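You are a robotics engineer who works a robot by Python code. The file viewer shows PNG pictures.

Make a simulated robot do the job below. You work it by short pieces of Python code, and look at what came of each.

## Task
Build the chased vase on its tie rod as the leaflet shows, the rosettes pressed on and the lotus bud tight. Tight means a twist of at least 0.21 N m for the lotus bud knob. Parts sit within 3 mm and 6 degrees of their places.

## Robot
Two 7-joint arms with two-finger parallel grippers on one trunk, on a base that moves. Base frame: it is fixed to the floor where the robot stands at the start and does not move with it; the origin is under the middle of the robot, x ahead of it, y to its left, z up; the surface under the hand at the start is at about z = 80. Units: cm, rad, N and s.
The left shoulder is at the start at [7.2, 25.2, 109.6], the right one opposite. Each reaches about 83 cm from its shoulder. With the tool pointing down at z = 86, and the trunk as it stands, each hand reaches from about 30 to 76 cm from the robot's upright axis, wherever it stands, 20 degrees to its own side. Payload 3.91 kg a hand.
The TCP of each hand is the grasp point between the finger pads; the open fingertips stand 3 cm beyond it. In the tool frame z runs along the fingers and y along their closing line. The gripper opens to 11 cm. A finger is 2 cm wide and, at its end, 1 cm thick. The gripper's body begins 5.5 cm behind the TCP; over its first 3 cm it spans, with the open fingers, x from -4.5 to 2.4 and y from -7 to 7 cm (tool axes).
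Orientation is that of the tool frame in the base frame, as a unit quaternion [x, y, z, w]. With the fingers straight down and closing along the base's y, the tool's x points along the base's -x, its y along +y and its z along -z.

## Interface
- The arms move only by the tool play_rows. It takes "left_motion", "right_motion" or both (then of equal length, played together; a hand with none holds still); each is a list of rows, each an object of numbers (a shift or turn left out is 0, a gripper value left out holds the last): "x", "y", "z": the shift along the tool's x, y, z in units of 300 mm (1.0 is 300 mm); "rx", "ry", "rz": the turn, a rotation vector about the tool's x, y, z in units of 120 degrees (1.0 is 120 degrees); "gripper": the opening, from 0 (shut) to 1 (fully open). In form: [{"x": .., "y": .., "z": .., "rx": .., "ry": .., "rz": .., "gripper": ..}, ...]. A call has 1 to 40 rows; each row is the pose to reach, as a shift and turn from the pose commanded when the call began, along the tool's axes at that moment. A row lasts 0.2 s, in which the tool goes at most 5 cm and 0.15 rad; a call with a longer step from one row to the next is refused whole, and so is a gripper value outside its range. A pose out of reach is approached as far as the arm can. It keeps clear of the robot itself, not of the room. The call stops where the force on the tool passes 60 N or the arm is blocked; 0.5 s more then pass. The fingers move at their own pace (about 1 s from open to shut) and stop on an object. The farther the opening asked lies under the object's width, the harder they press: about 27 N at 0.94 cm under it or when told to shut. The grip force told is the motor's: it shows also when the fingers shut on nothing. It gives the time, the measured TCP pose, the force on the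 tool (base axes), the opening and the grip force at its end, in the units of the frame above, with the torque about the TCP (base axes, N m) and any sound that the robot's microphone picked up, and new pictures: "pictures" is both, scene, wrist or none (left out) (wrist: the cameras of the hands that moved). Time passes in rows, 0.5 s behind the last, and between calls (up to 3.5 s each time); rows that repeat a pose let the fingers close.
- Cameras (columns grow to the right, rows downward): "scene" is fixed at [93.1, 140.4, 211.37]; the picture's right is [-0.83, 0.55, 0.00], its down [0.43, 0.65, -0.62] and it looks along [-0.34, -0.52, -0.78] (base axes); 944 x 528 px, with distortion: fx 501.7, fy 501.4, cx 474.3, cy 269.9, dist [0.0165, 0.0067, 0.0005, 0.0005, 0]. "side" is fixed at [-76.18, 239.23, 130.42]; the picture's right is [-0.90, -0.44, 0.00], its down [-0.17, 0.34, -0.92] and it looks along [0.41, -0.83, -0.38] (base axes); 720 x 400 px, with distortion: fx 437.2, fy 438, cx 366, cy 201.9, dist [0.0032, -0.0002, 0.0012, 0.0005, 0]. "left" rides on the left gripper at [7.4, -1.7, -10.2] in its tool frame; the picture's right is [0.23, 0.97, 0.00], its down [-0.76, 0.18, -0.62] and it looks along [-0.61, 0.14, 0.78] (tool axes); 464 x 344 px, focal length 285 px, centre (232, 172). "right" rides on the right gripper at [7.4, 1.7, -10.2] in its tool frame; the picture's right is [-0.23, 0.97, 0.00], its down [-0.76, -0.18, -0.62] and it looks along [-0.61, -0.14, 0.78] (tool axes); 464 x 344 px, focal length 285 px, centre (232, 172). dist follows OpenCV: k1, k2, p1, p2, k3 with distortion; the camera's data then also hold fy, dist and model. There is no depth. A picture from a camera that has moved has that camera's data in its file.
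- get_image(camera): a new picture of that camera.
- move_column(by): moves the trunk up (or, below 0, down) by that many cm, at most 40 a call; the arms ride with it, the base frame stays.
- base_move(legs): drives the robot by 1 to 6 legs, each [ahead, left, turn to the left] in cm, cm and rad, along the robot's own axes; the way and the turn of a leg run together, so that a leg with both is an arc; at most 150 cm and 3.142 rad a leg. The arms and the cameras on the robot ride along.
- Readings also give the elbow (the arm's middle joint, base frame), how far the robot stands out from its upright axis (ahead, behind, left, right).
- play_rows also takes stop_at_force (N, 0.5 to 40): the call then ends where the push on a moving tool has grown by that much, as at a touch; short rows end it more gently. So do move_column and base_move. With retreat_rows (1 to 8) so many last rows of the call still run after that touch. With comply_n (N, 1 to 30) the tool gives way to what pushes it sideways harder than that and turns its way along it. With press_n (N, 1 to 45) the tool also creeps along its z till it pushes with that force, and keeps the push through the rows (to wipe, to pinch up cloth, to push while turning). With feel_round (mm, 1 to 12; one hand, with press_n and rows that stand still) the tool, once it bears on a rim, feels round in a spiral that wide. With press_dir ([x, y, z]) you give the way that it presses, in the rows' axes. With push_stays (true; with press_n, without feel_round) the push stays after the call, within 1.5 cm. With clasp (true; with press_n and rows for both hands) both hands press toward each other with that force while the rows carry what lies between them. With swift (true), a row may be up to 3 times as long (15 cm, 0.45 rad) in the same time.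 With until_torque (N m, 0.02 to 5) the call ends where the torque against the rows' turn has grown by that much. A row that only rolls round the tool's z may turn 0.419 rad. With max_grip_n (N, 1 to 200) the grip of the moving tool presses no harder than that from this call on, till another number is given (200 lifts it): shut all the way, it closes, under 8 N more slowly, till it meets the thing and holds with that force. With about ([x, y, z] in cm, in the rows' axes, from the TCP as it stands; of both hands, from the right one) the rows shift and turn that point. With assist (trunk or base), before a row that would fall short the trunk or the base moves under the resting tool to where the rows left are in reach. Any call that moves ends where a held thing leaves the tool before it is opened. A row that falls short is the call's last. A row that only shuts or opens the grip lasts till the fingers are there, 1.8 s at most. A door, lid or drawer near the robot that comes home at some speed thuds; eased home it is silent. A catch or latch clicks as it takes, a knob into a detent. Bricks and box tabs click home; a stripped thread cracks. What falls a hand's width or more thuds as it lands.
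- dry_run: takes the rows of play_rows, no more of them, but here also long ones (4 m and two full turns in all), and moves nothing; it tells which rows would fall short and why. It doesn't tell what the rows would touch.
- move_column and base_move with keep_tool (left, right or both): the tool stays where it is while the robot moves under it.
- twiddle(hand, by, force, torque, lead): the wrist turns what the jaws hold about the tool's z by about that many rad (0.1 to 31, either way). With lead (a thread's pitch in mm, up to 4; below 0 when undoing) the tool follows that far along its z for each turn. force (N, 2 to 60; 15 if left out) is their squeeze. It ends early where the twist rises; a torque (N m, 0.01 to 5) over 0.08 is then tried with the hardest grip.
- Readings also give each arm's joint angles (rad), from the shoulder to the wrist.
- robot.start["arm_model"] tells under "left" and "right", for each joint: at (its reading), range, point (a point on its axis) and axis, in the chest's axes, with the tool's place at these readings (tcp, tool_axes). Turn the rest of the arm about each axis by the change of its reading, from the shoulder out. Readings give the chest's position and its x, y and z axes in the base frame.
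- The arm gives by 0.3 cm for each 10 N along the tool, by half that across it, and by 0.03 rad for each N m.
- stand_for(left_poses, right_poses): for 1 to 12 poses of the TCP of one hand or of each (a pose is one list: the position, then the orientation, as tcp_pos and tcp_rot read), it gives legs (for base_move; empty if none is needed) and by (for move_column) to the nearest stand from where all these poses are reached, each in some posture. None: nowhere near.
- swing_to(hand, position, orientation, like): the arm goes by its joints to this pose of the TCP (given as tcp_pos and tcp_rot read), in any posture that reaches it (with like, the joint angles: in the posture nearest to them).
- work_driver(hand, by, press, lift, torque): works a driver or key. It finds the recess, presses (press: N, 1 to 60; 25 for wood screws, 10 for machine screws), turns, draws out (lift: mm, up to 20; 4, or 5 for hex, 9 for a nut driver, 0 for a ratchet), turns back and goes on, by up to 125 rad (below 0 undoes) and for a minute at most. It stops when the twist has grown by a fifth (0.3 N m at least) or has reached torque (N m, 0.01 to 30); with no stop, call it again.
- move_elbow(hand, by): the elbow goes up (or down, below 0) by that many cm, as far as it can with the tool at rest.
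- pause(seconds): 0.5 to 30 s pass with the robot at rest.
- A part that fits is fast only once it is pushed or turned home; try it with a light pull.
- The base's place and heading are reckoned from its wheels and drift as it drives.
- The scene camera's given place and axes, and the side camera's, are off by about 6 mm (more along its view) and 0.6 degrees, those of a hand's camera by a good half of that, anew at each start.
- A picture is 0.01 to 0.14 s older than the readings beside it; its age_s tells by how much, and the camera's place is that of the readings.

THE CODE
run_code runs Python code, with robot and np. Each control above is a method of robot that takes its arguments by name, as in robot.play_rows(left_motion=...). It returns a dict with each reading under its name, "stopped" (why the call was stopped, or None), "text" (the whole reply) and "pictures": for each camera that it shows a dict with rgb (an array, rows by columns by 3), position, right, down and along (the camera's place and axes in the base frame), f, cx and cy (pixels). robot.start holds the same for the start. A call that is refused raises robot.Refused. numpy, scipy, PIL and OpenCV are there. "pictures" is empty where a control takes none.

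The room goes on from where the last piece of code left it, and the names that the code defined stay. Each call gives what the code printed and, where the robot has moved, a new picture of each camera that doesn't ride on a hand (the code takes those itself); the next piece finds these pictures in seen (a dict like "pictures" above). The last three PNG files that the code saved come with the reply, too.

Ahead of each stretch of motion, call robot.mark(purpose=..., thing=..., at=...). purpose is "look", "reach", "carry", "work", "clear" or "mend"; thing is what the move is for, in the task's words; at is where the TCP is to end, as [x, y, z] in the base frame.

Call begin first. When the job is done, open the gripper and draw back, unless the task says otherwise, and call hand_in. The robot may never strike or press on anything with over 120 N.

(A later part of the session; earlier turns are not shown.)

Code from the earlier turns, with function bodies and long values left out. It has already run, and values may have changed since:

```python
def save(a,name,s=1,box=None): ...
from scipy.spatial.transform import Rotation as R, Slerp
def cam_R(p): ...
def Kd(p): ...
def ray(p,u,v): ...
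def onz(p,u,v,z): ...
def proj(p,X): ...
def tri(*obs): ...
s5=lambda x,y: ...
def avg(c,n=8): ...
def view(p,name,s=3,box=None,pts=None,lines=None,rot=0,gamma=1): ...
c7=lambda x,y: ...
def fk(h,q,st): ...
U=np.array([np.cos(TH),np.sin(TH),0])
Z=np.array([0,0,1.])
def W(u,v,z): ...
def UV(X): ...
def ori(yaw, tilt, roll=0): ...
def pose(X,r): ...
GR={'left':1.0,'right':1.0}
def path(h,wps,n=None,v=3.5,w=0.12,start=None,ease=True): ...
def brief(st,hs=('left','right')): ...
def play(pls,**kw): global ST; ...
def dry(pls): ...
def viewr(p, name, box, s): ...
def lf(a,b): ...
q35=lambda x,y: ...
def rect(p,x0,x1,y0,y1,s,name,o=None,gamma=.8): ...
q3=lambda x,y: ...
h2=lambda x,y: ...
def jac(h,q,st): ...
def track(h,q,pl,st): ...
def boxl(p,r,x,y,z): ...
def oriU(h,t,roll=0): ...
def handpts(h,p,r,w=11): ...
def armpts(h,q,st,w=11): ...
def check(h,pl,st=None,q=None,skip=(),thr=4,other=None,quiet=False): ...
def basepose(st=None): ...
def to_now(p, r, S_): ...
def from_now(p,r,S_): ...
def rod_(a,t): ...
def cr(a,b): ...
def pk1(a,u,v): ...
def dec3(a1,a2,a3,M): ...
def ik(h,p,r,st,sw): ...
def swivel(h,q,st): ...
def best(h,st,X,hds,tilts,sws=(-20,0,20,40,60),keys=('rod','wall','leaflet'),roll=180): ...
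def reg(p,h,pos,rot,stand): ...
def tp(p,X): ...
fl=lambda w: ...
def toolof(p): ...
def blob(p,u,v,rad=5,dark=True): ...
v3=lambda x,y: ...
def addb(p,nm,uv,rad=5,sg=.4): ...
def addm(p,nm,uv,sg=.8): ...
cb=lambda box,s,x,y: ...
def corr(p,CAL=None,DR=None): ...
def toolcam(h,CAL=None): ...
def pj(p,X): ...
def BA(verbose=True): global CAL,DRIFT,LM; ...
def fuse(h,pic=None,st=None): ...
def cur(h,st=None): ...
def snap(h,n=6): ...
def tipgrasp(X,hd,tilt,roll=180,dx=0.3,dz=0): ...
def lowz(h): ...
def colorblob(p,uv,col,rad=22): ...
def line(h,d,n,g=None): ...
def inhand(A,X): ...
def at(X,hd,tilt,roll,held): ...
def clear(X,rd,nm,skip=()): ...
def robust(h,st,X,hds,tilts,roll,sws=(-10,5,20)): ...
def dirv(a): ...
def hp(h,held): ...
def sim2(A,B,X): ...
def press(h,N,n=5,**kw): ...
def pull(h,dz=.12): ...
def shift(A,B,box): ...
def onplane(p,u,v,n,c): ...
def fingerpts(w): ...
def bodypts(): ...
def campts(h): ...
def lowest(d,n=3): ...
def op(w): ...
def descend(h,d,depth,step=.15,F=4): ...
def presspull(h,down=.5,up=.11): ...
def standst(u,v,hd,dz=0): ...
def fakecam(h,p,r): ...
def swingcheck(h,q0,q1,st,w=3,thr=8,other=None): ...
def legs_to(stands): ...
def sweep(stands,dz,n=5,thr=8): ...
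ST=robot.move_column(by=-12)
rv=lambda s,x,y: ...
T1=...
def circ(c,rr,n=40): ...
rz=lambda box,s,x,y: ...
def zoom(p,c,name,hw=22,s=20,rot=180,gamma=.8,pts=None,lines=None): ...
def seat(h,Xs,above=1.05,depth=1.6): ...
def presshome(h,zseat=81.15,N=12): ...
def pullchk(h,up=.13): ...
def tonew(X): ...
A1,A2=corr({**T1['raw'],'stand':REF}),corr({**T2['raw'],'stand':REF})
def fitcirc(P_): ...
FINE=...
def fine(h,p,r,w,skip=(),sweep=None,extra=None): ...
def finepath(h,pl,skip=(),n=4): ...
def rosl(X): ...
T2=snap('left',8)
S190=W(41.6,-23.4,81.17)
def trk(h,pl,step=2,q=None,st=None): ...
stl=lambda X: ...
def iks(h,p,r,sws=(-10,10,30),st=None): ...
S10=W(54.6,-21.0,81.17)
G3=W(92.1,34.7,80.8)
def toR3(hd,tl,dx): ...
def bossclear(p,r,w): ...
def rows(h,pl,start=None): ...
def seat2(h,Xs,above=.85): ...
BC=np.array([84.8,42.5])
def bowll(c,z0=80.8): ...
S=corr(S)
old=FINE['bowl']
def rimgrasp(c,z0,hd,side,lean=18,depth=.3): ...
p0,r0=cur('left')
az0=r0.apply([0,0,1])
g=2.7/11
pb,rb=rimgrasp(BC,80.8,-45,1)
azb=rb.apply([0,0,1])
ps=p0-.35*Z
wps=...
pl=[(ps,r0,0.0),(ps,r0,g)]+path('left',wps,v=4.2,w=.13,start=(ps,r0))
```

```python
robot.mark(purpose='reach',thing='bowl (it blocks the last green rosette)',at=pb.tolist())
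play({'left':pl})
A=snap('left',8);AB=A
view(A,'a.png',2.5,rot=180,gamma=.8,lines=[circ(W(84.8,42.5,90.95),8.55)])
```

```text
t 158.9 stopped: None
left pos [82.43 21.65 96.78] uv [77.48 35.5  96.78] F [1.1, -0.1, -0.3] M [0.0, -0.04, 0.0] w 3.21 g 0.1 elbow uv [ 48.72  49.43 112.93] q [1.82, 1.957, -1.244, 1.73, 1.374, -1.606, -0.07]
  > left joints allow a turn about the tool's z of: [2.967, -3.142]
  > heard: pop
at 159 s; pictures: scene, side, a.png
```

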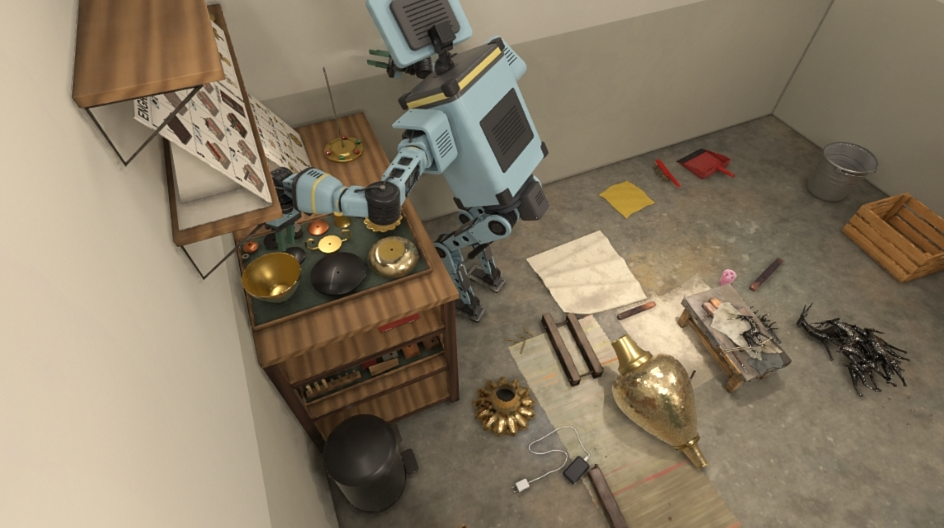

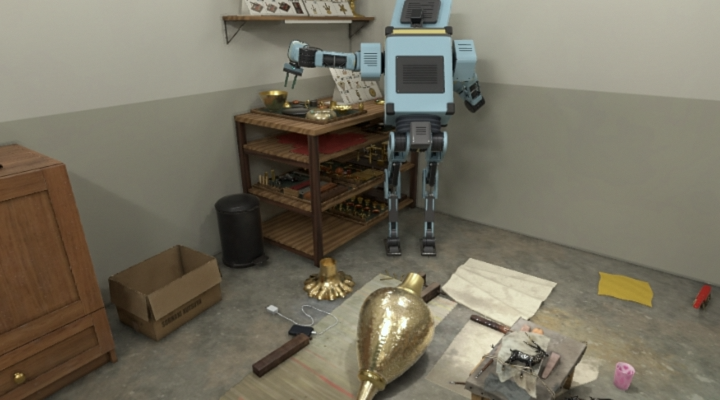

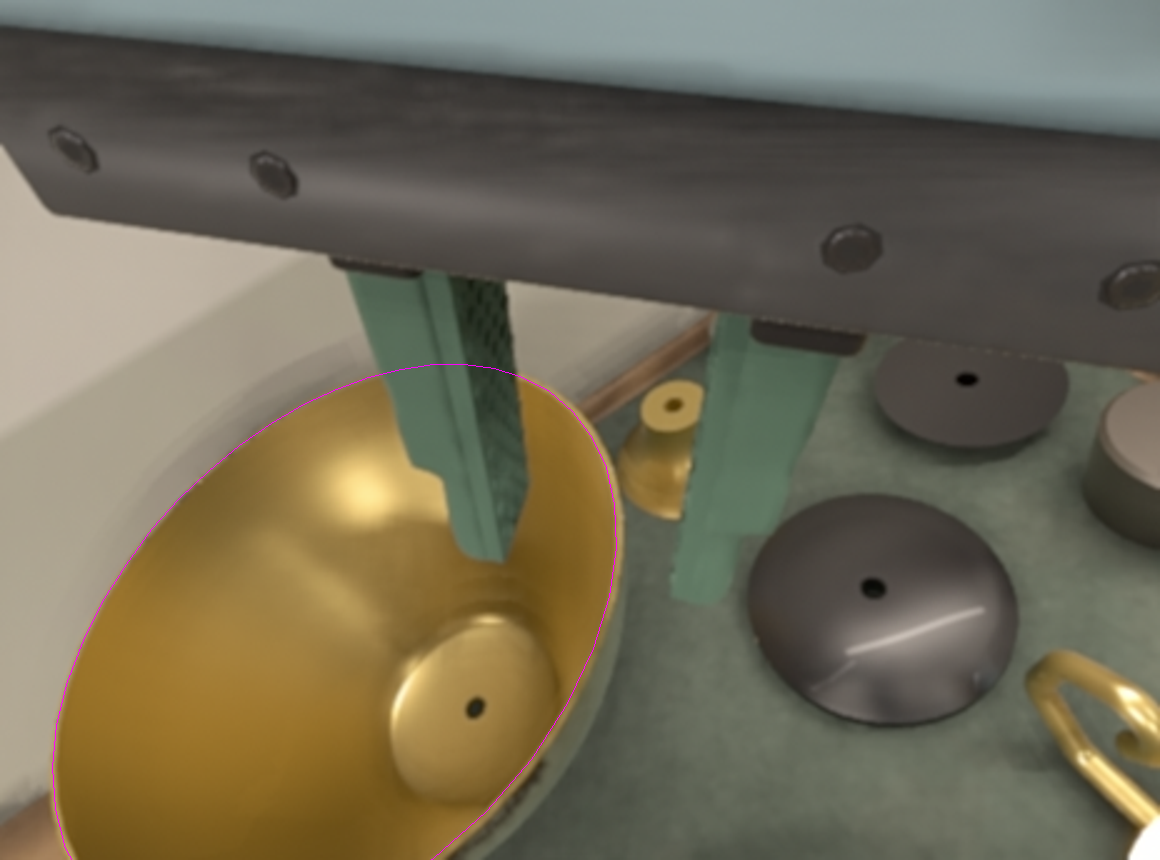

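```python
print(ST['text'])
S=avg('scene',12);S['hand']='scene';S=corr(S)
STUDS={10:S10,70:W(50.23,-15.87,81.17),130:W(43.65,-17.2,81.17),190:S190,250:W(45.7,-28.45,81.17),310:W(52.3,-27.1,81.17)}
zoom(S,proj(S,W(48,-22,82))[0],'a.png',hw=28,s=16,rot=0,lines=[circ(x+.85*Z,1.03) for x in STUDS.values()])
zoom(S,proj(S,W(48,-22,82))[0],'b.png',hw=28,s=16,rot=0)
```

```text
time: 158.9
left_tcp_pos: [82.43, 21.65, 96.78]
left_tcp_rot: [0.455, 0.877, 0.138, 0.07]
left_ft_force: [1.1, -0.1, -0.3]
left_moment: [0.0, -0.04, 0.0]
left_gripper_width: 3.21
left_grasp_force: 0.1
left_joint angles: [1.82, 1.957, -1.244, 1.73, 1.374, -1.606, -0.07]
left_elbow: [56.49, 40.32, 112.93]
right_tcp_pos: [22.86, -30.75, 113.42]
right_tcp_rot: [0.35, -0.456, 0.649, -0.499]
right_ft_force: [0.2, -0.2, -0.5]
right_moment: [0.02, -0.01, 0.03]
right_gripper_width: 2.86
right_grasp_force: 0.2
right_joint angles: [1.108, 0.445, -0.567, 2.414, 0.314, -0.609, -1.04]
right_elbow: [-15.87, -27.47, 85.27]
left joints allow a turn about the tool's z of: [2.967, -3.142]
trunk travel left (down, up): [-35.6, 15.9]
robot x, y, heading: [5.87, 12.95, -1.107]
stands out: [49.6, 30.4, 76.0, 45.5]
chest position: [8.68, 8.02, 110.4]
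chest axes: [[0.3875, -0.7727, -0.5028], [0.8939, 0.4483, -0.0001], [0.2254, -0.4494, 0.8644]]
heard: pop
stops so far: 2
at 159 s; pictures: a.png, b.png
```

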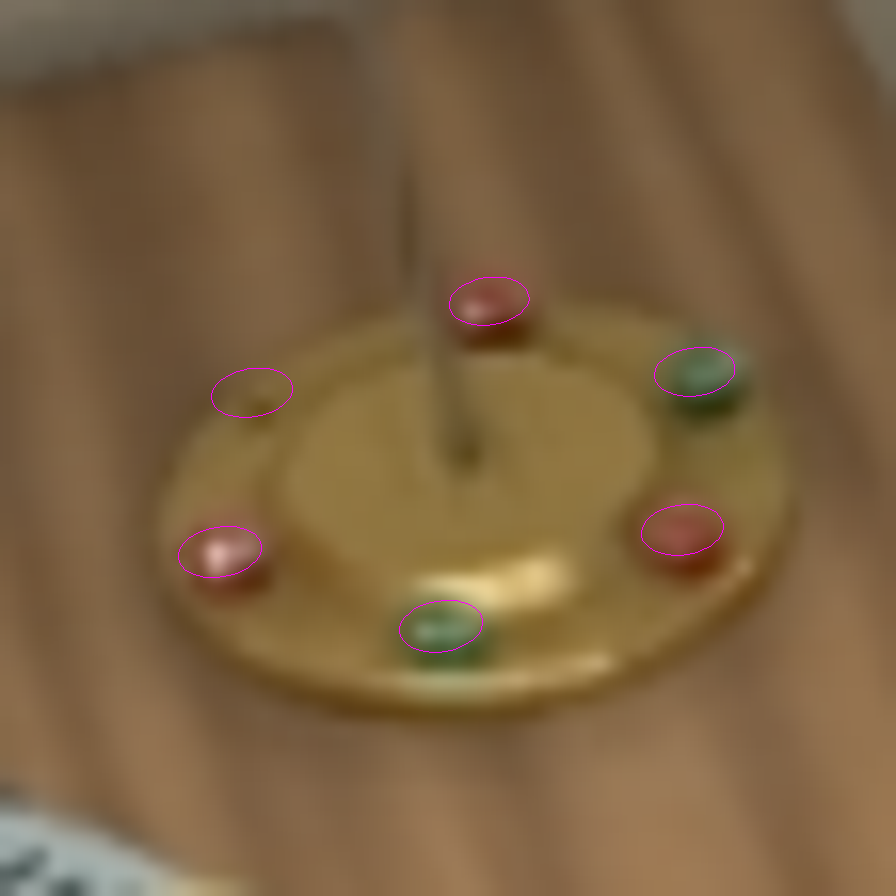

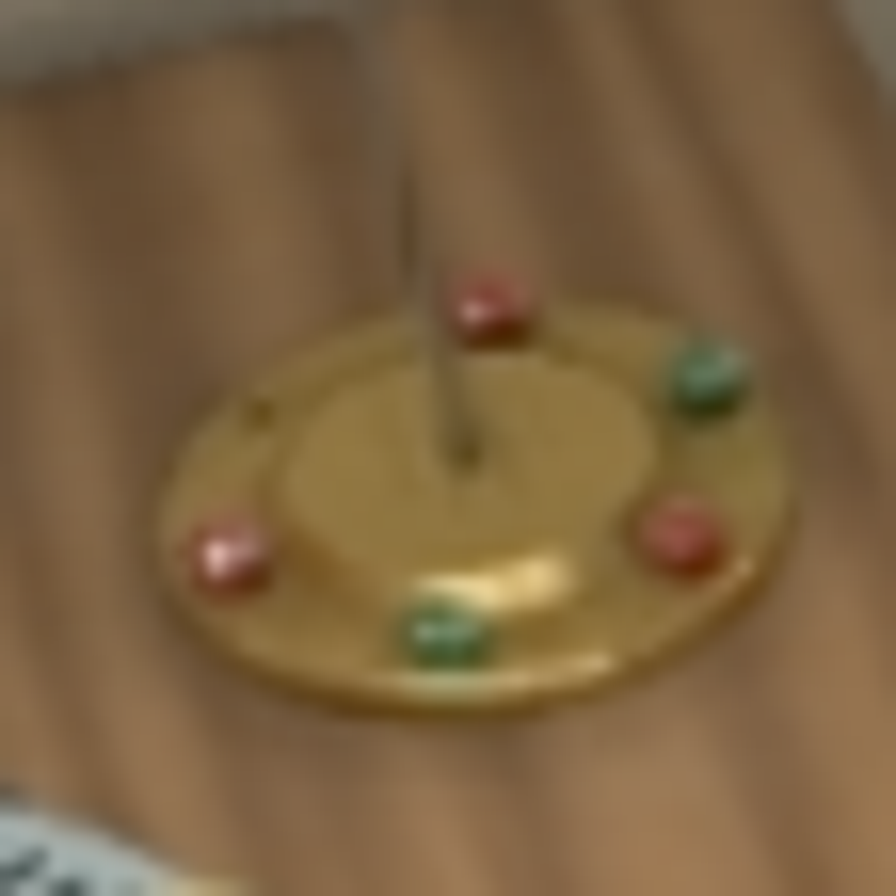

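```python
BC=np.array([84.78,42.45])
pb,rb=rimgrasp(BC,80.8,-45,1);azb=rb.apply([0,0,1])
pl=path('left',[(pb-azb*3.5,rb,.27),(pb,rb,.2)],v=1.6)
play({'left':pl},stop_at_force=4)
A=snap('left')
view(A,'a.png',2.5,rot=180,gamma=.8,lines=[circ(W(*BC,90.95),8.55)])
print(UV(cur('left')[0]-pb))
```

```text
t 162.2 stopped: None
left pos [84.06 22.36 90.67] uv [78.96 36.48 90.67] F [-0.2, 0.6, 0.1] M [-0.02, 0.03, 0.0] w 2.17 g 0.0 elbow uv [ 49.36  49.24 112.57] q [1.796, 1.937, -1.408, 1.681, 1.349, -1.41, -0.059]
  > left joints allow a turn about the tool's z of: [2.967, -2.967]
[ 0.03 -0.17 -0.01]
at 162 s; pictures: scene, side, a.png
```

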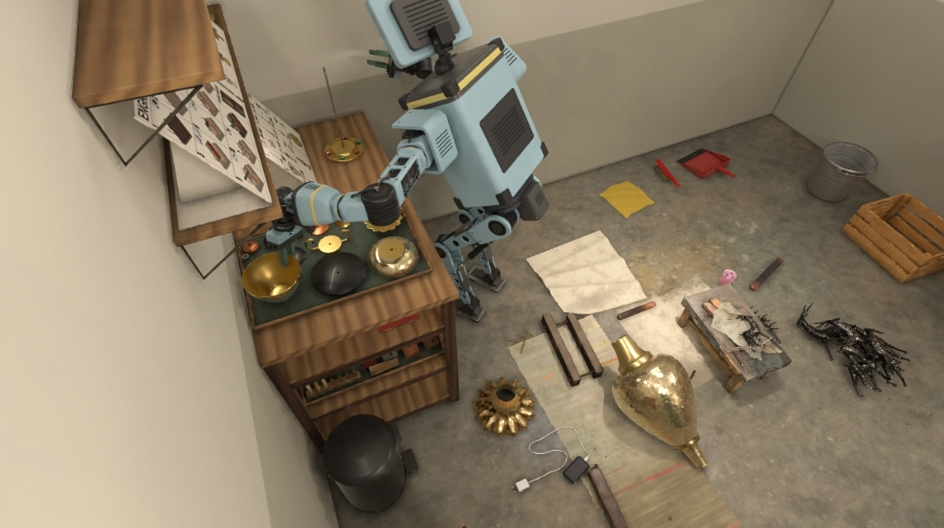

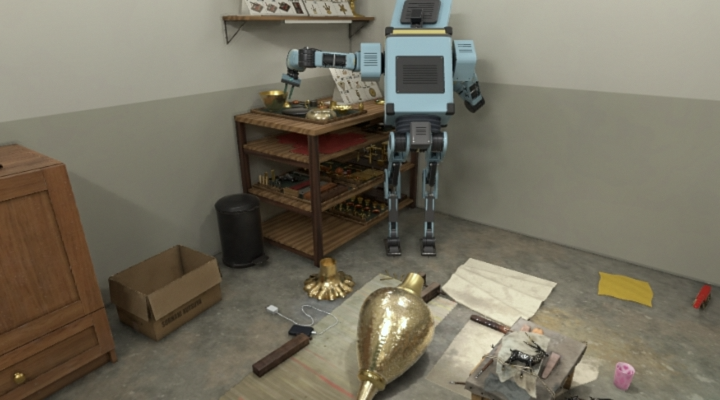

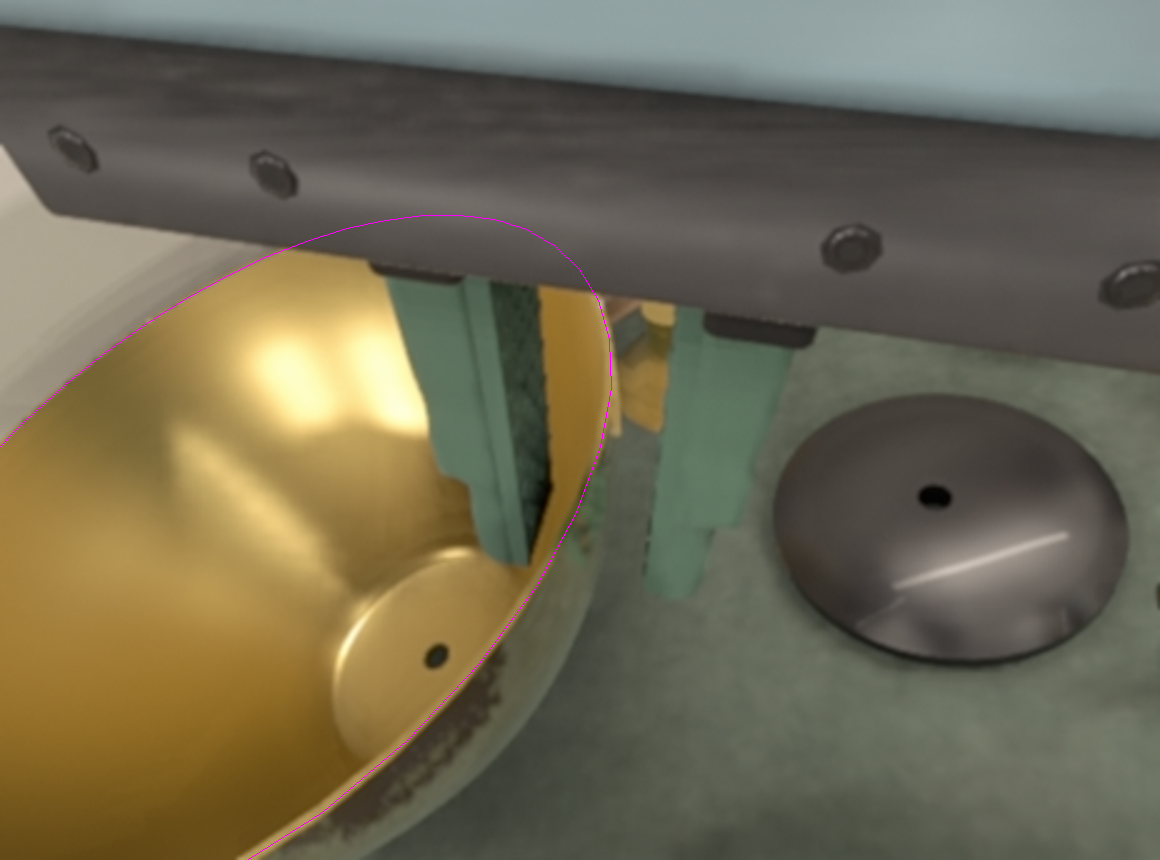

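```python
AB0=A
p,r=cur('left')
play({'left':[(p,r,0.0)]})
A=snap('left');AB1=A
view(A,'a.png',2.5,rot=180,gamma=.8,lines=[circ(W(*BC,90.95),8.55)])
```

```text
t 163.3 stopped: None
left pos [84.07 22.38 90.62] uv [78.97 36.5  90.62] F [0.6, -0.3, -0.3] M [-0.21, 0.28, -0.02] w 0.62 g 27.1 elbow uv [ 49.36  49.24 112.57] q [1.798, 1.937, -1.408, 1.676, 1.36, -1.412, -0.066]
  > left joints allow a turn about the tool's z of: [2.967, -3.142]
at 163 s; pictures: scene, side, a.png
```

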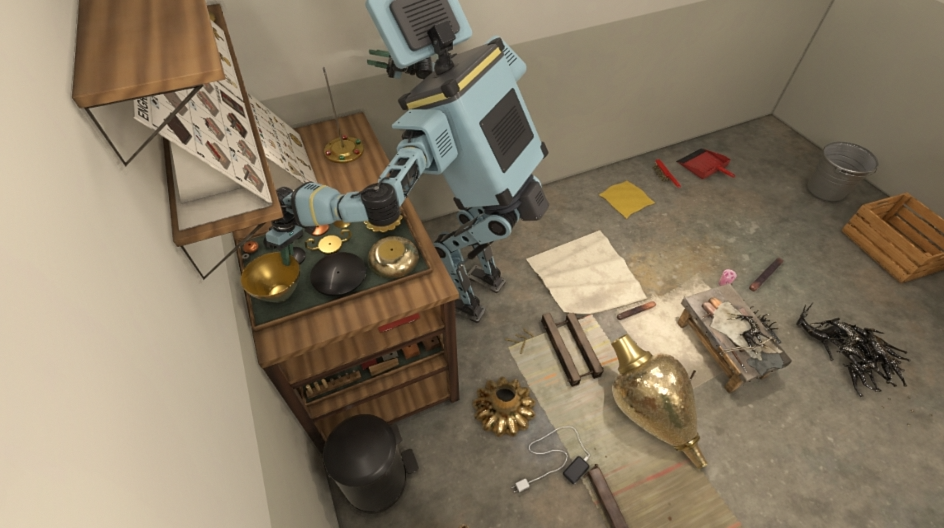

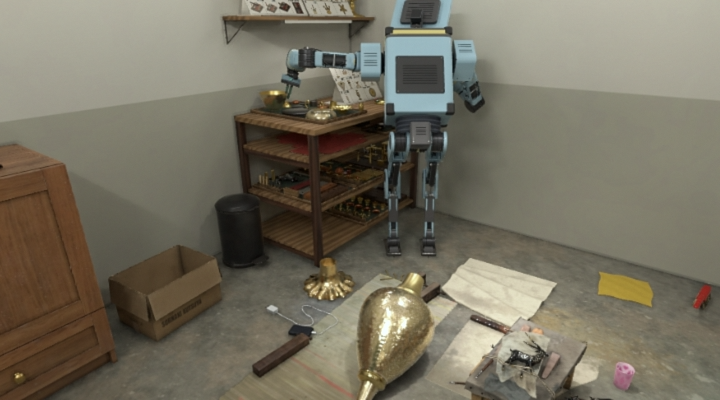

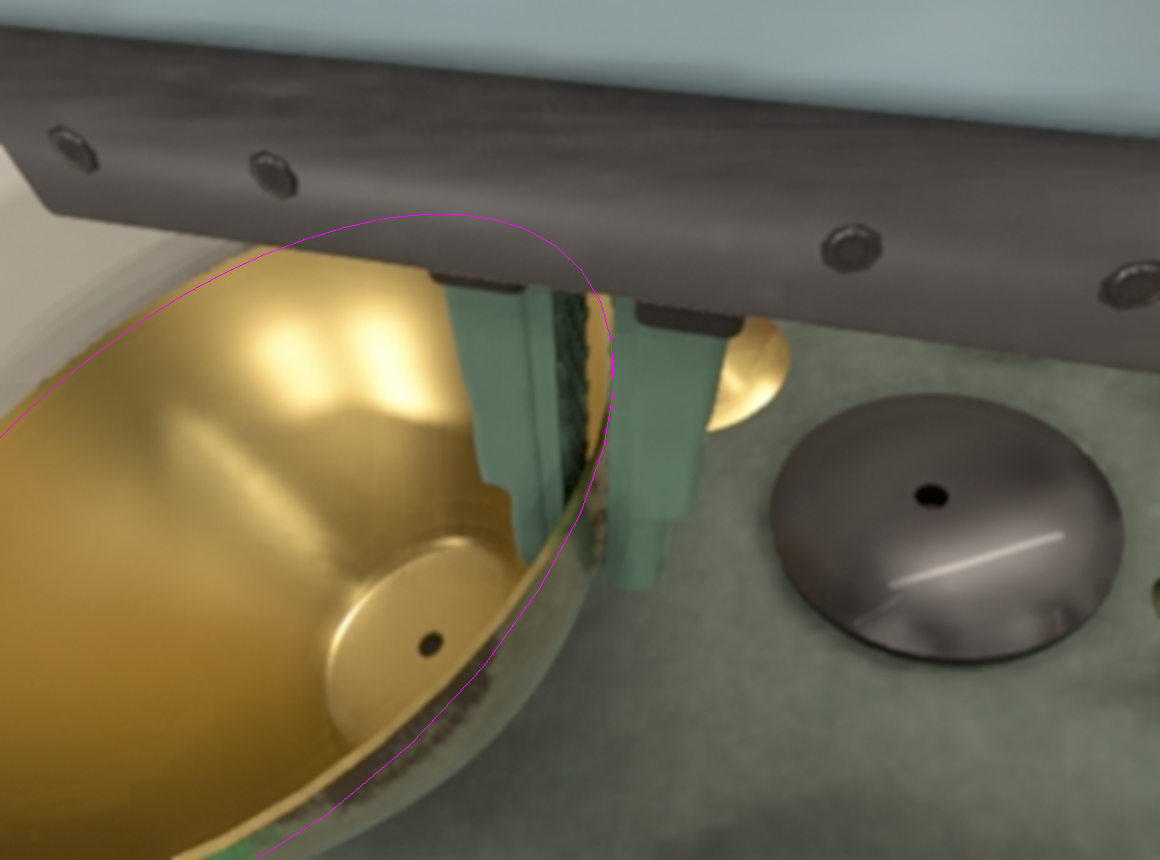

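```python
def axis_rz(p,px,c):
    """closest approach of the ray to the vertical axis through c: a tangent ray of a surface of revolution"""
    d=ray(p,*px);o=p['position'];return o,d
view(T2,'a.png',8,box=(355,190,440,270),rot=180,gamma=1)
view(T1,'b.png',5,box=(270,110,450,250),rot=180,gamma=1)
view(AB0,'c.png',4,box=(180,0,380,230),rot=180,gamma=.8)
```

```text
at 163 s; pictures: a.png, b.png, c.png
```

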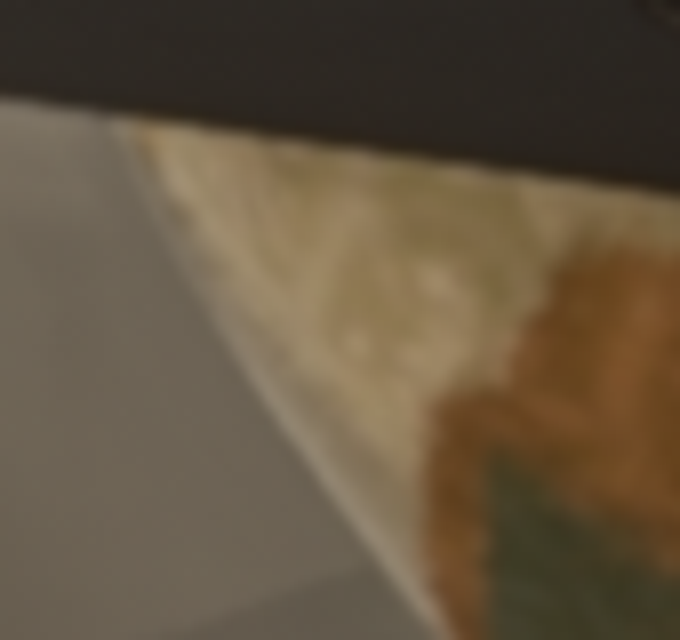

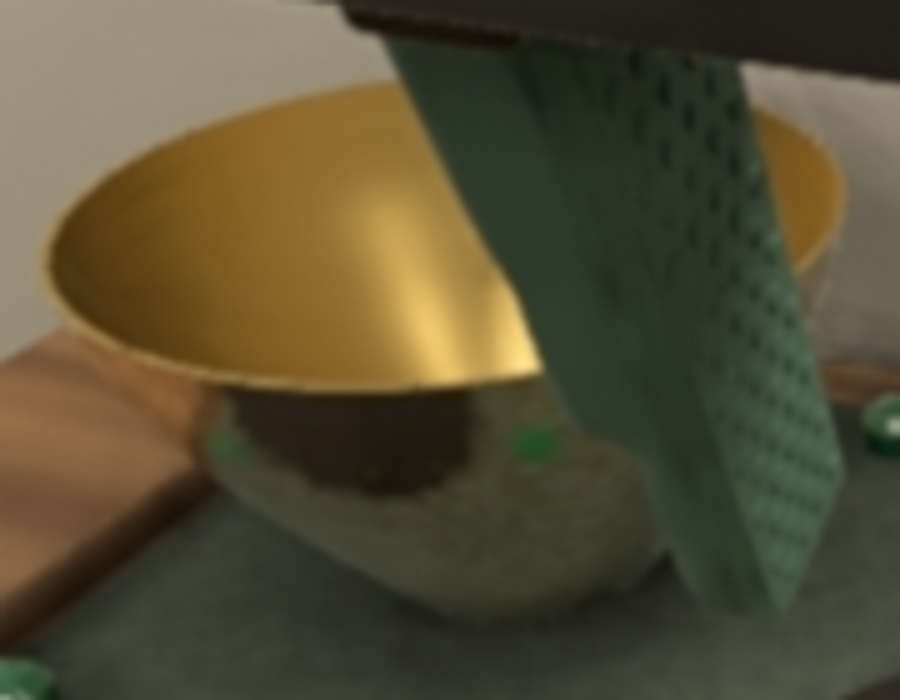

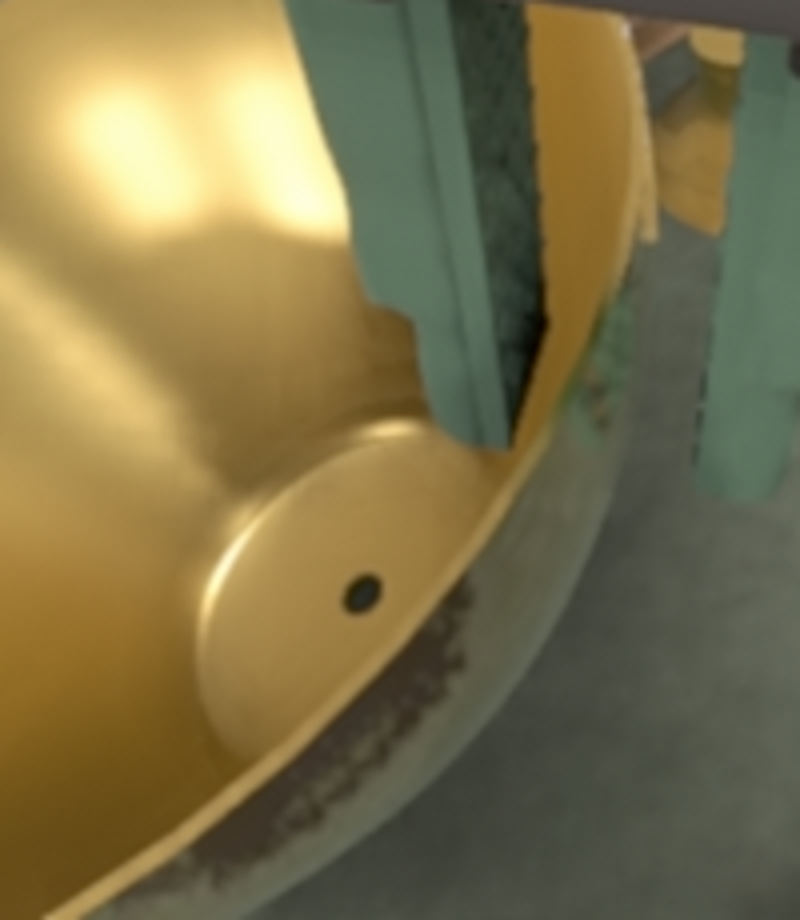

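```python
from scipy.optimize import least_squares
def bx(box,s): return lambda x,y:(box[2]-x/s-.5,box[3]-y/s-.5)
sil=[]
m_=bx((355,190,440,270),8);sil+=[(T2,m_(*q)) for q in [(108,125),(165,240),(240,365),(330,490),(430,625)]]
m_=bx((230,100,464,260),4);sil+=[(T2,m_(*q)) for q in [(930,250),(885,325)]]
m_=bx((270,110,450,250),5);sil+=[(T1,m_(*q)) for q in [(215,478),(300,540),(400,597),(600,595),(665,548),(820,290)]]
rimp=[(T1,m_(*q)) for q in [(44,262),(120,355),(350,394),(846,195),(200,128),(380,80)]]
m_=bx((180,0,380,230),4);sil+=[(AB0,m_(*q)) for q in [(655,200),(637,370),(605,520),(545,640),(440,765),(310,870)]]
rimp+=[(AB0,m_(*q)) for q in [(640,200),(520,490),(300,745),(75,915)]]
holepx=[(AB0,m_(362,594)),(AB,bx((0,0,464,344),2.5)(476,708))]
m_=bx((0,0,464,344),2.5);rimp+=[(AB,m_(*q)) for q in [(52,760),(150,535),(330,392),(560,392),(622,500),(555,735)]]
def prof(x,z): t=z/10.15;return x[3]+x[4]*(t-1)+x[5]*(t-1)**2+x[6]*(t-1)**3
def resid(x):
    c=W(x[0],x[1],0)[:2];o_=[];zs=np.linspace(0,x[2],200)
    for p_,px in sil:
        o,d=ray(p_,*px);t=(80.8+zs-o[2])/d[2];P=o[:2]+t[:,None]*d[:2];o_.append((np.linalg.norm(P-c,axis=1)-prof(x,zs)).min())
    for p_,px in rimp:
        P=onz(p_,*px,80.8+x[2]);o_.append(np.linalg.norm(P[:2]-c)-prof(x,x[2]))
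    for p_,px in holepx:
        P=onz(p_,*px,80.8+x[7]);o_+=list(P[:2]-c)
    o_.append((prof(x,0)-3.1)*.5)
    return np.array(o_)
fb=least_squares(resid,[84.8,42.5,10.15,8.55,3,-2,0,.3],loss='soft_l1',f_scale=.1);BX=fb.x;print(BX,resid(BX).round(2))
for z in (0,1,2,3,3.5,4,5,6,7,8,9,BX[2]):print(round(z,2),round(prof(BX,z),2),'chord',round(np.degrees(np.arctan2(prof(BX,BX[2])-prof(BX,z),BX[2]-z)),1))
```

```text
[84.71 42.39 10.11  8.59  2.92 -1.43  0.86  0.2 ] [ 0.02  0.03 -0.01 -0.12 -0.19 -0.1   0.04  0.14  0.12  0.19 -0.05  0.05  0.04  0.03 -0.    0.05 -0.05 -0.11  0.02 -0.06  0.11  0.16 -0.01 -0.16 -0.02 -0.11 -0.11 -0.12
 -0.1   0.13  0.05  0.07  0.09  0.04 -0.05  0.03  0.12 -0.05  0.05  0.14]
0 3.38 chord 27.2
1 4.16 chord 25.9
2 4.88 chord 24.5
3 5.52 chord 23.3
3.5 5.82 chord 22.7
4 6.1 chord 22.1
5 6.63 chord 20.9
6 7.1 chord 19.8
7 7.52 chord 18.8
8 7.9 chord 17.9
9 8.24 chord 17.0
10.11 8.58 chord 0.0
at 163 s; pictures: none, as the robot has not moved
```

```python
h1=blob(AB1,*bx((0,0,464,344),2.5)(430,644),rad=6);BCn=UV(onz(AB1,*h1,81.0))[:2];print(BCn,UV(onz(AB0,*blob(AB0,*holepx[0][1],rad=6),81.0)))
def rimgrasp(c,z0,hd,side,lean=22,depth=3.7,rr=8.55):
    r=oriU(hd,0,0)*R.from_euler('x',-side*lean,degrees=True)
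    out=dirv(hd-90*side);rim=W(c[0],c[1],z0+10.11)+rr*out
    return rim+r.apply([0,0,depth]),r
p,r=cur('left')
BC=BCn-np.array([.05,.03])
pb,rb=rimgrasp(BC,80.8,-45,1);print(UV(pb),r.inv().apply(pb-p))
pm,rm=rimgrasp(BC,80.8,-45,1,20,2,8.5)
GR['left']=.19
pl=[(p,r,.19)]+path('left',[(pm,rm,.19),(pb,rb,.19)],v=1.0,ease=False)
robot.mark(purpose='reach',thing='bowl, deeper on its wall',at=pb.tolist())
play({'left':pl},stop_at_force=4)
A=snap('left');print(r.inv().apply(cur('left')[0]-pb))
view(A,'a.png',2.5,rot=180,gamma=.8,lines=[circ(W(*BC,90.91),8.58)])
```

```text
[85.14 42.42] [84.7  42.51 81.  ]
[80.03 37.33 87.48] [-0.08  0.32  3.45]
t 164.0 stopped: stopped in row 1 (left hand): the force on the tool changed by as much as was asked; the commanded pose now lies on the row's line, as far along as the tool got
left pos [84.1  22.37 90.63] uv [79.   36.5  90.63] F [0.5, 0.4, -0.6] M [0.02, 0.01, 0.02] w 2.11 g 0.1 elbow uv [ 49.24  48.73 112.3 ] q [1.798, 1.936, -1.408, 1.67, 1.361, -1.41, -0.068]
  > left joints allow a turn about the tool's z of: [2.967, -2.967]
  > stopped in row 1 (left hand): the force on the tool changed by as much as was asked; the commanded pose now lies on the row's line, as far along as the tool got
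[ 0.06 -0.29 -3.45]
at 164 s; pictures: scene, side, a.png
```

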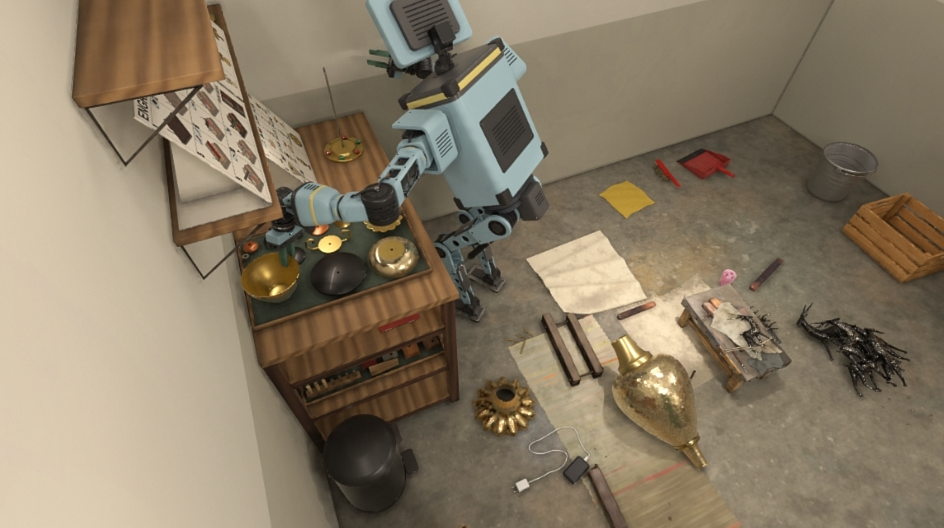

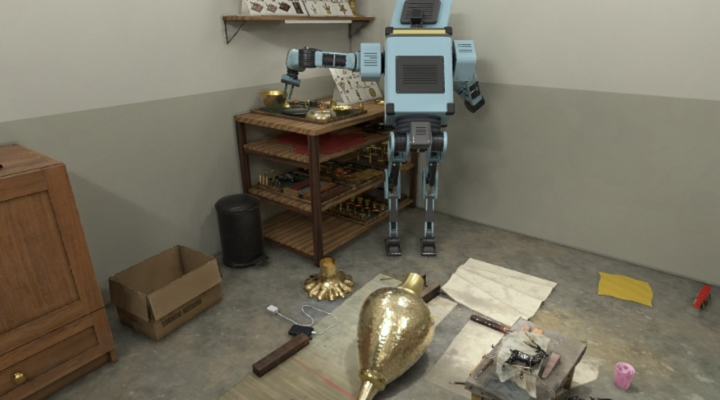

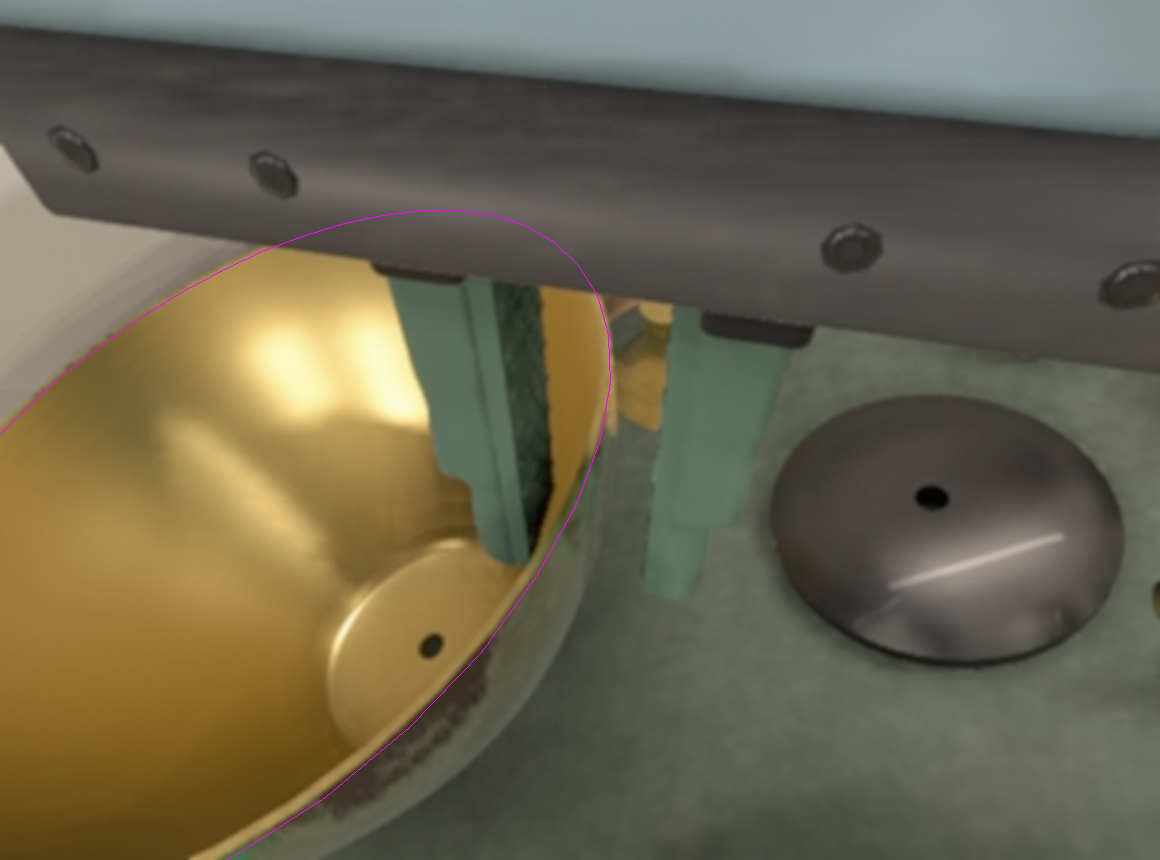

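```python
h1=blob(A,*bx((0,0,464,344),2.5)(431,646),rad=6);BC=UV(onz(A,*h1,81.0))[:2]+np.array([0,-.05]);print(BC)
pb,rb=rimgrasp(BC,80.8,-45,1);pm,rm=rimgrasp(BC,80.8,-45,1,20,2,8.5)
pl=path('left',[(pm,rm,.19),(pb,rb,.19)],v=1.0,ease=False)
play({'left':pl},stop_at_force=4)
A=snap('left');print(r.inv().apply(cur('left')[0]-pb))
if ST['stopped'] is None:
    p,r=cur('left');play({'left':[(p,r,0.0)]});A=snap('left')
view(A,'a.png',2.5,rot=180,gamma=.8,lines=[circ(W(*BC,90.91),8.58)]);AB2=A
```

```text
[85.09 42.36]
t 165.7 stopped: None
left pos [84.99 22.94 87.44] uv [79.78 37.21 87.44] F [-0.2, 1.0, 0.3] M [0.01, -0.02, 0.02] w 2.11 g 0.0 elbow uv [ 49.95  48.48 112.21] q [1.751, 1.916, -1.484, 1.67, 1.271, -1.299, -0.002]
  > left joints allow a turn about the tool's z of: [2.967, -2.967]
[ 0.03 -0.21 -0.02]
t 166.4 stopped: None
left pos [85.08 22.92 87.67] uv [79.87 37.21 87.67] F [-0.3, 0.5, 3.6] M [0.22, -0.34, 0.11] w 0.84 g 26.4 elbow uv [ 49.76  48.3  112.47] q [1.749, 1.918, -1.482, 1.676, 1.253, -1.3, 0.012]
  > left joints allow a turn about the tool's z of: [2.967, -2.967]
at 166 s; pictures: scene, side, a.png
```

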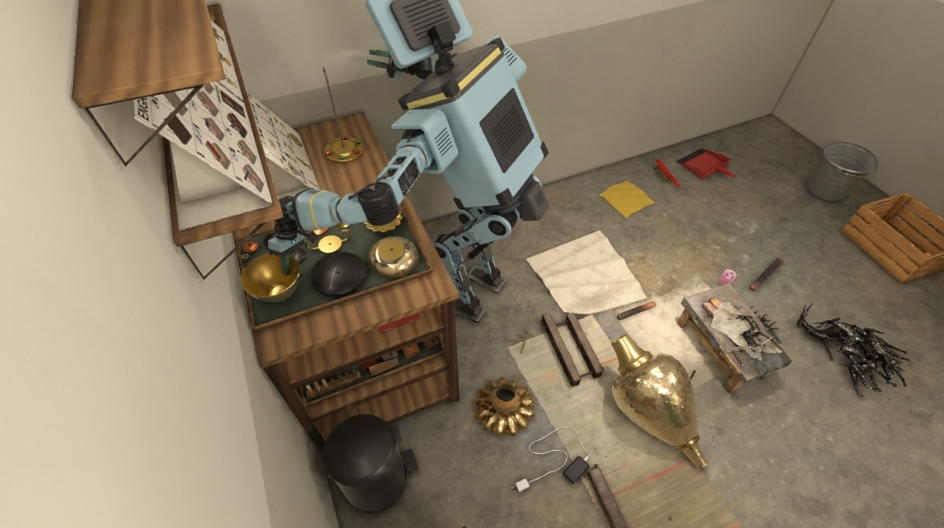

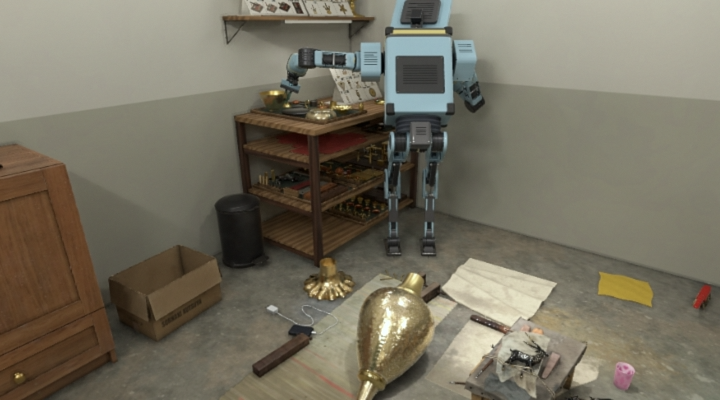

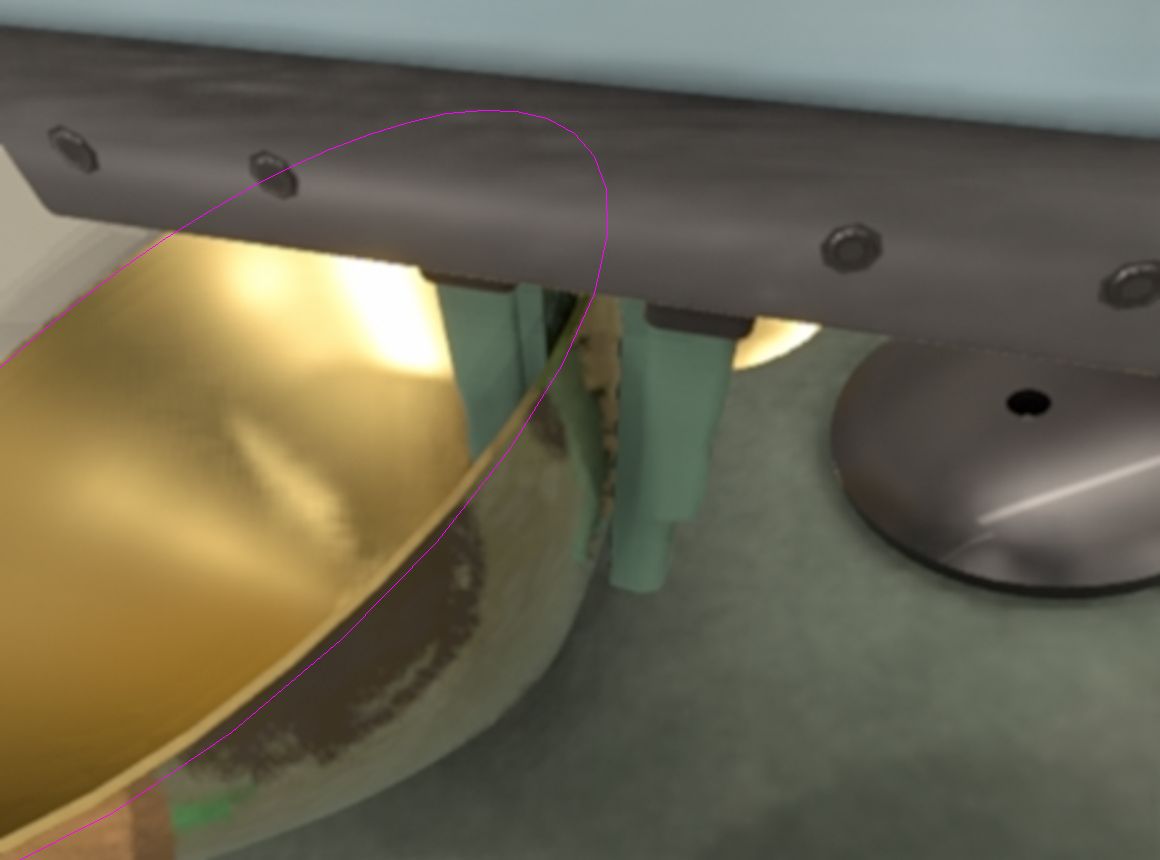

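```python
p,r=cur('left');pg0=p.copy()
dest=W(80-BC[0],58.4-BC[1],-0.8)
robot.mark(purpose='carry',thing='bowl, aside onto the table',at=(p+dest).tolist())
pl=path('left',[(p+1.5*Z,r),(p+3*Z+W(-.6,1,0),r)],v=1.0)
play({'left':pl+[pl[-1]]})
A=snap('left');p1,r1=cur('left')
view(A,'a.png',2.5,rot=180,gamma=.8,lines=[circ(W(*BC,90.91)+p1-pb,8.58)]);AB3=A
print(np.degrees((rb.inv()*r1).as_rotvec()))
```

```text
t 168.0 stopped: None
left pos [84.73 24.03 90.48] uv [79.34 38.24 90.48] F [0.1, -0.1, -5.0] M [-0.12, 0.24, -0.03] w 0.85 g 26.6 elbow uv [ 48.44  49.38 113.19] q [1.754, 1.965, -1.41, 1.691, 1.295, -1.365, -0.047]
  > left joints allow a turn about the tool's z of: [2.967, -3.142]
[ 0.18 -0.04 -0.17]
at 168 s; pictures: scene, side, a.png
```

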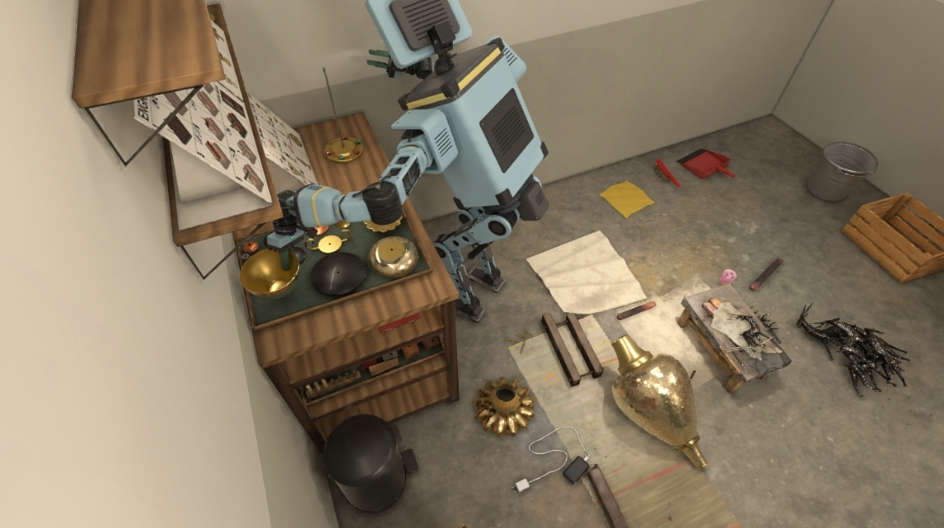

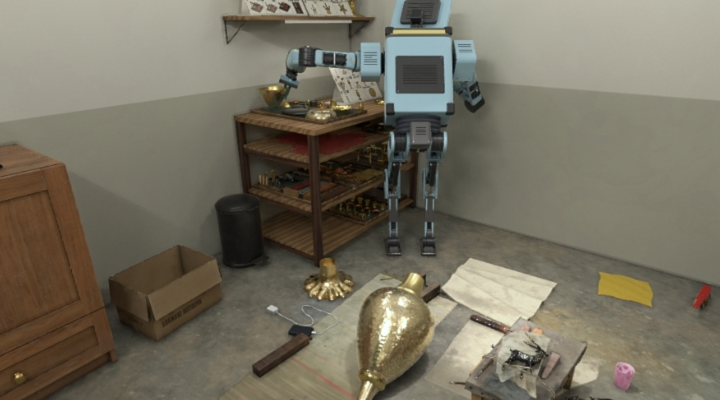

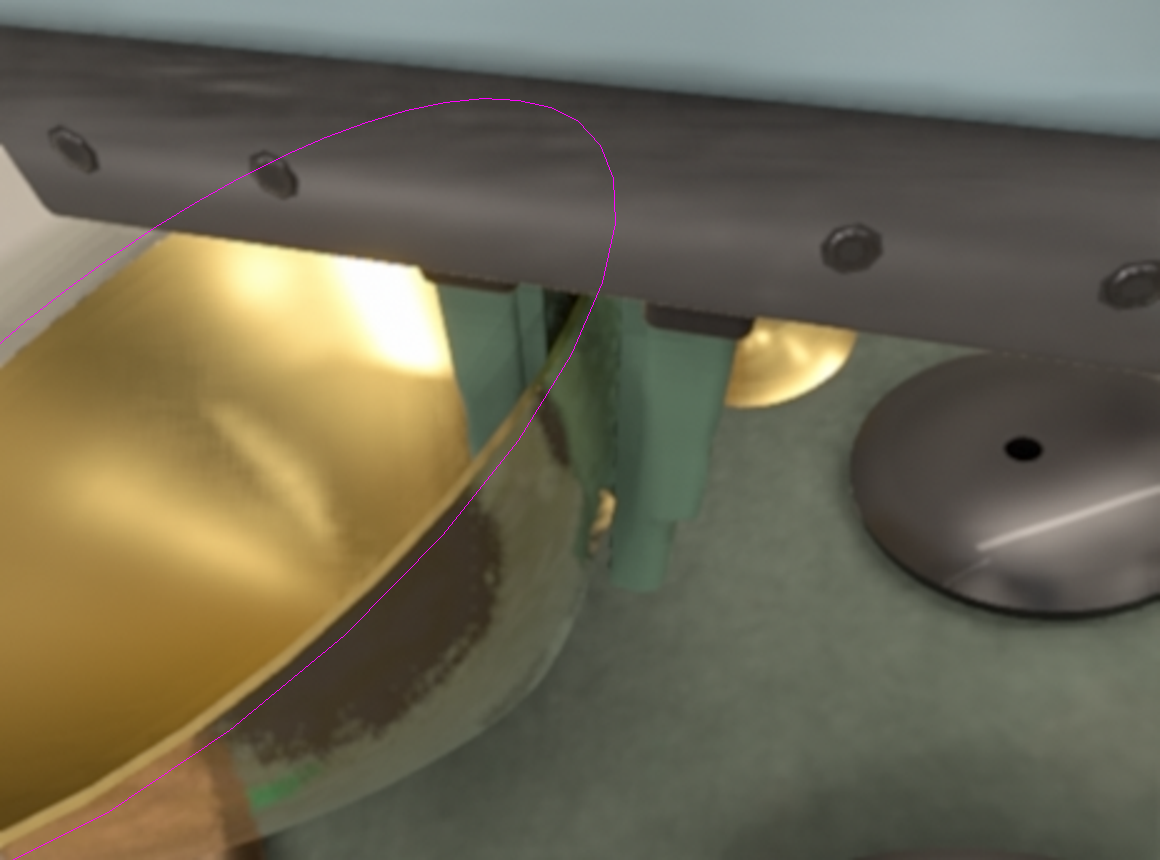

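```python
rb2=oriU(-45,0,0)*R.from_euler('x',-23.8,degrees=True)
pd_=W(UV(pg0)[0]+80-BC[0],UV(pg0)[1]+58.4-BC[1],86.63)
pl=path('left',[((p1+pd_)/2*[1,1,0]+90.6*Z,rb2),(pd_+3*Z+W(0,-.7,0),rb2),(pd_+.8*Z,rb2)],v=3)
check('left',pl,skip=('bowl',))
play({'left':pl})
play({'left':line('left',-1.4*Z,7)},stop_at_force=4)
A=snap('left');print(UV(cur('left')[0]))
```

```text
left n 8 err 0.01 0.000 q [ 1.81  2.24 -1.66  1.65  1.31 -1.08 -0.31] margin 0.32 j2 dq 0.07 elb [ 41.  54. 114.] {}
t 170.0 stopped: None
left pos [82.81 39.55 87.24] uv [74.78 53.2  87.24] F [-0.6, -0.3, -3.8] M [-0.16, 0.28, 0.0] w 0.85 g 27.1 elbow uv [ 40.44  53.93 114.2 ] q [1.815, 2.239, -1.663, 1.648, 1.307, -1.08, -0.307]
  > left joints allow a turn about the tool's z of: [2.618, -3.491]
t 171.7 stopped: stopped in row 6 (left hand): the force on the tool changed by as much as was asked; the commanded pose now lies on the row's line, as far along as the tool got
left pos [82.79 39.64 86.71] uv [74.74 53.28 86.71] F [-1.0, 0.6, -2.1] M [-0.17, 0.17, -0.02] w 0.85 g 27.1 elbow uv [ 40.55  53.86 113.5 ] q [1.841, 2.232, -1.689, 1.644, 1.286, -1.079, -0.302]
  > left joints allow a turn about the tool's z of: [2.618, -3.491]
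  > stopped in row 6 (left hand): the force on the tool changed by as much as was asked; the commanded pose now lies on the row's line, as far along as the tool got
[74.73 53.27 86.72]
at 172 s; pictures: scene, side
```

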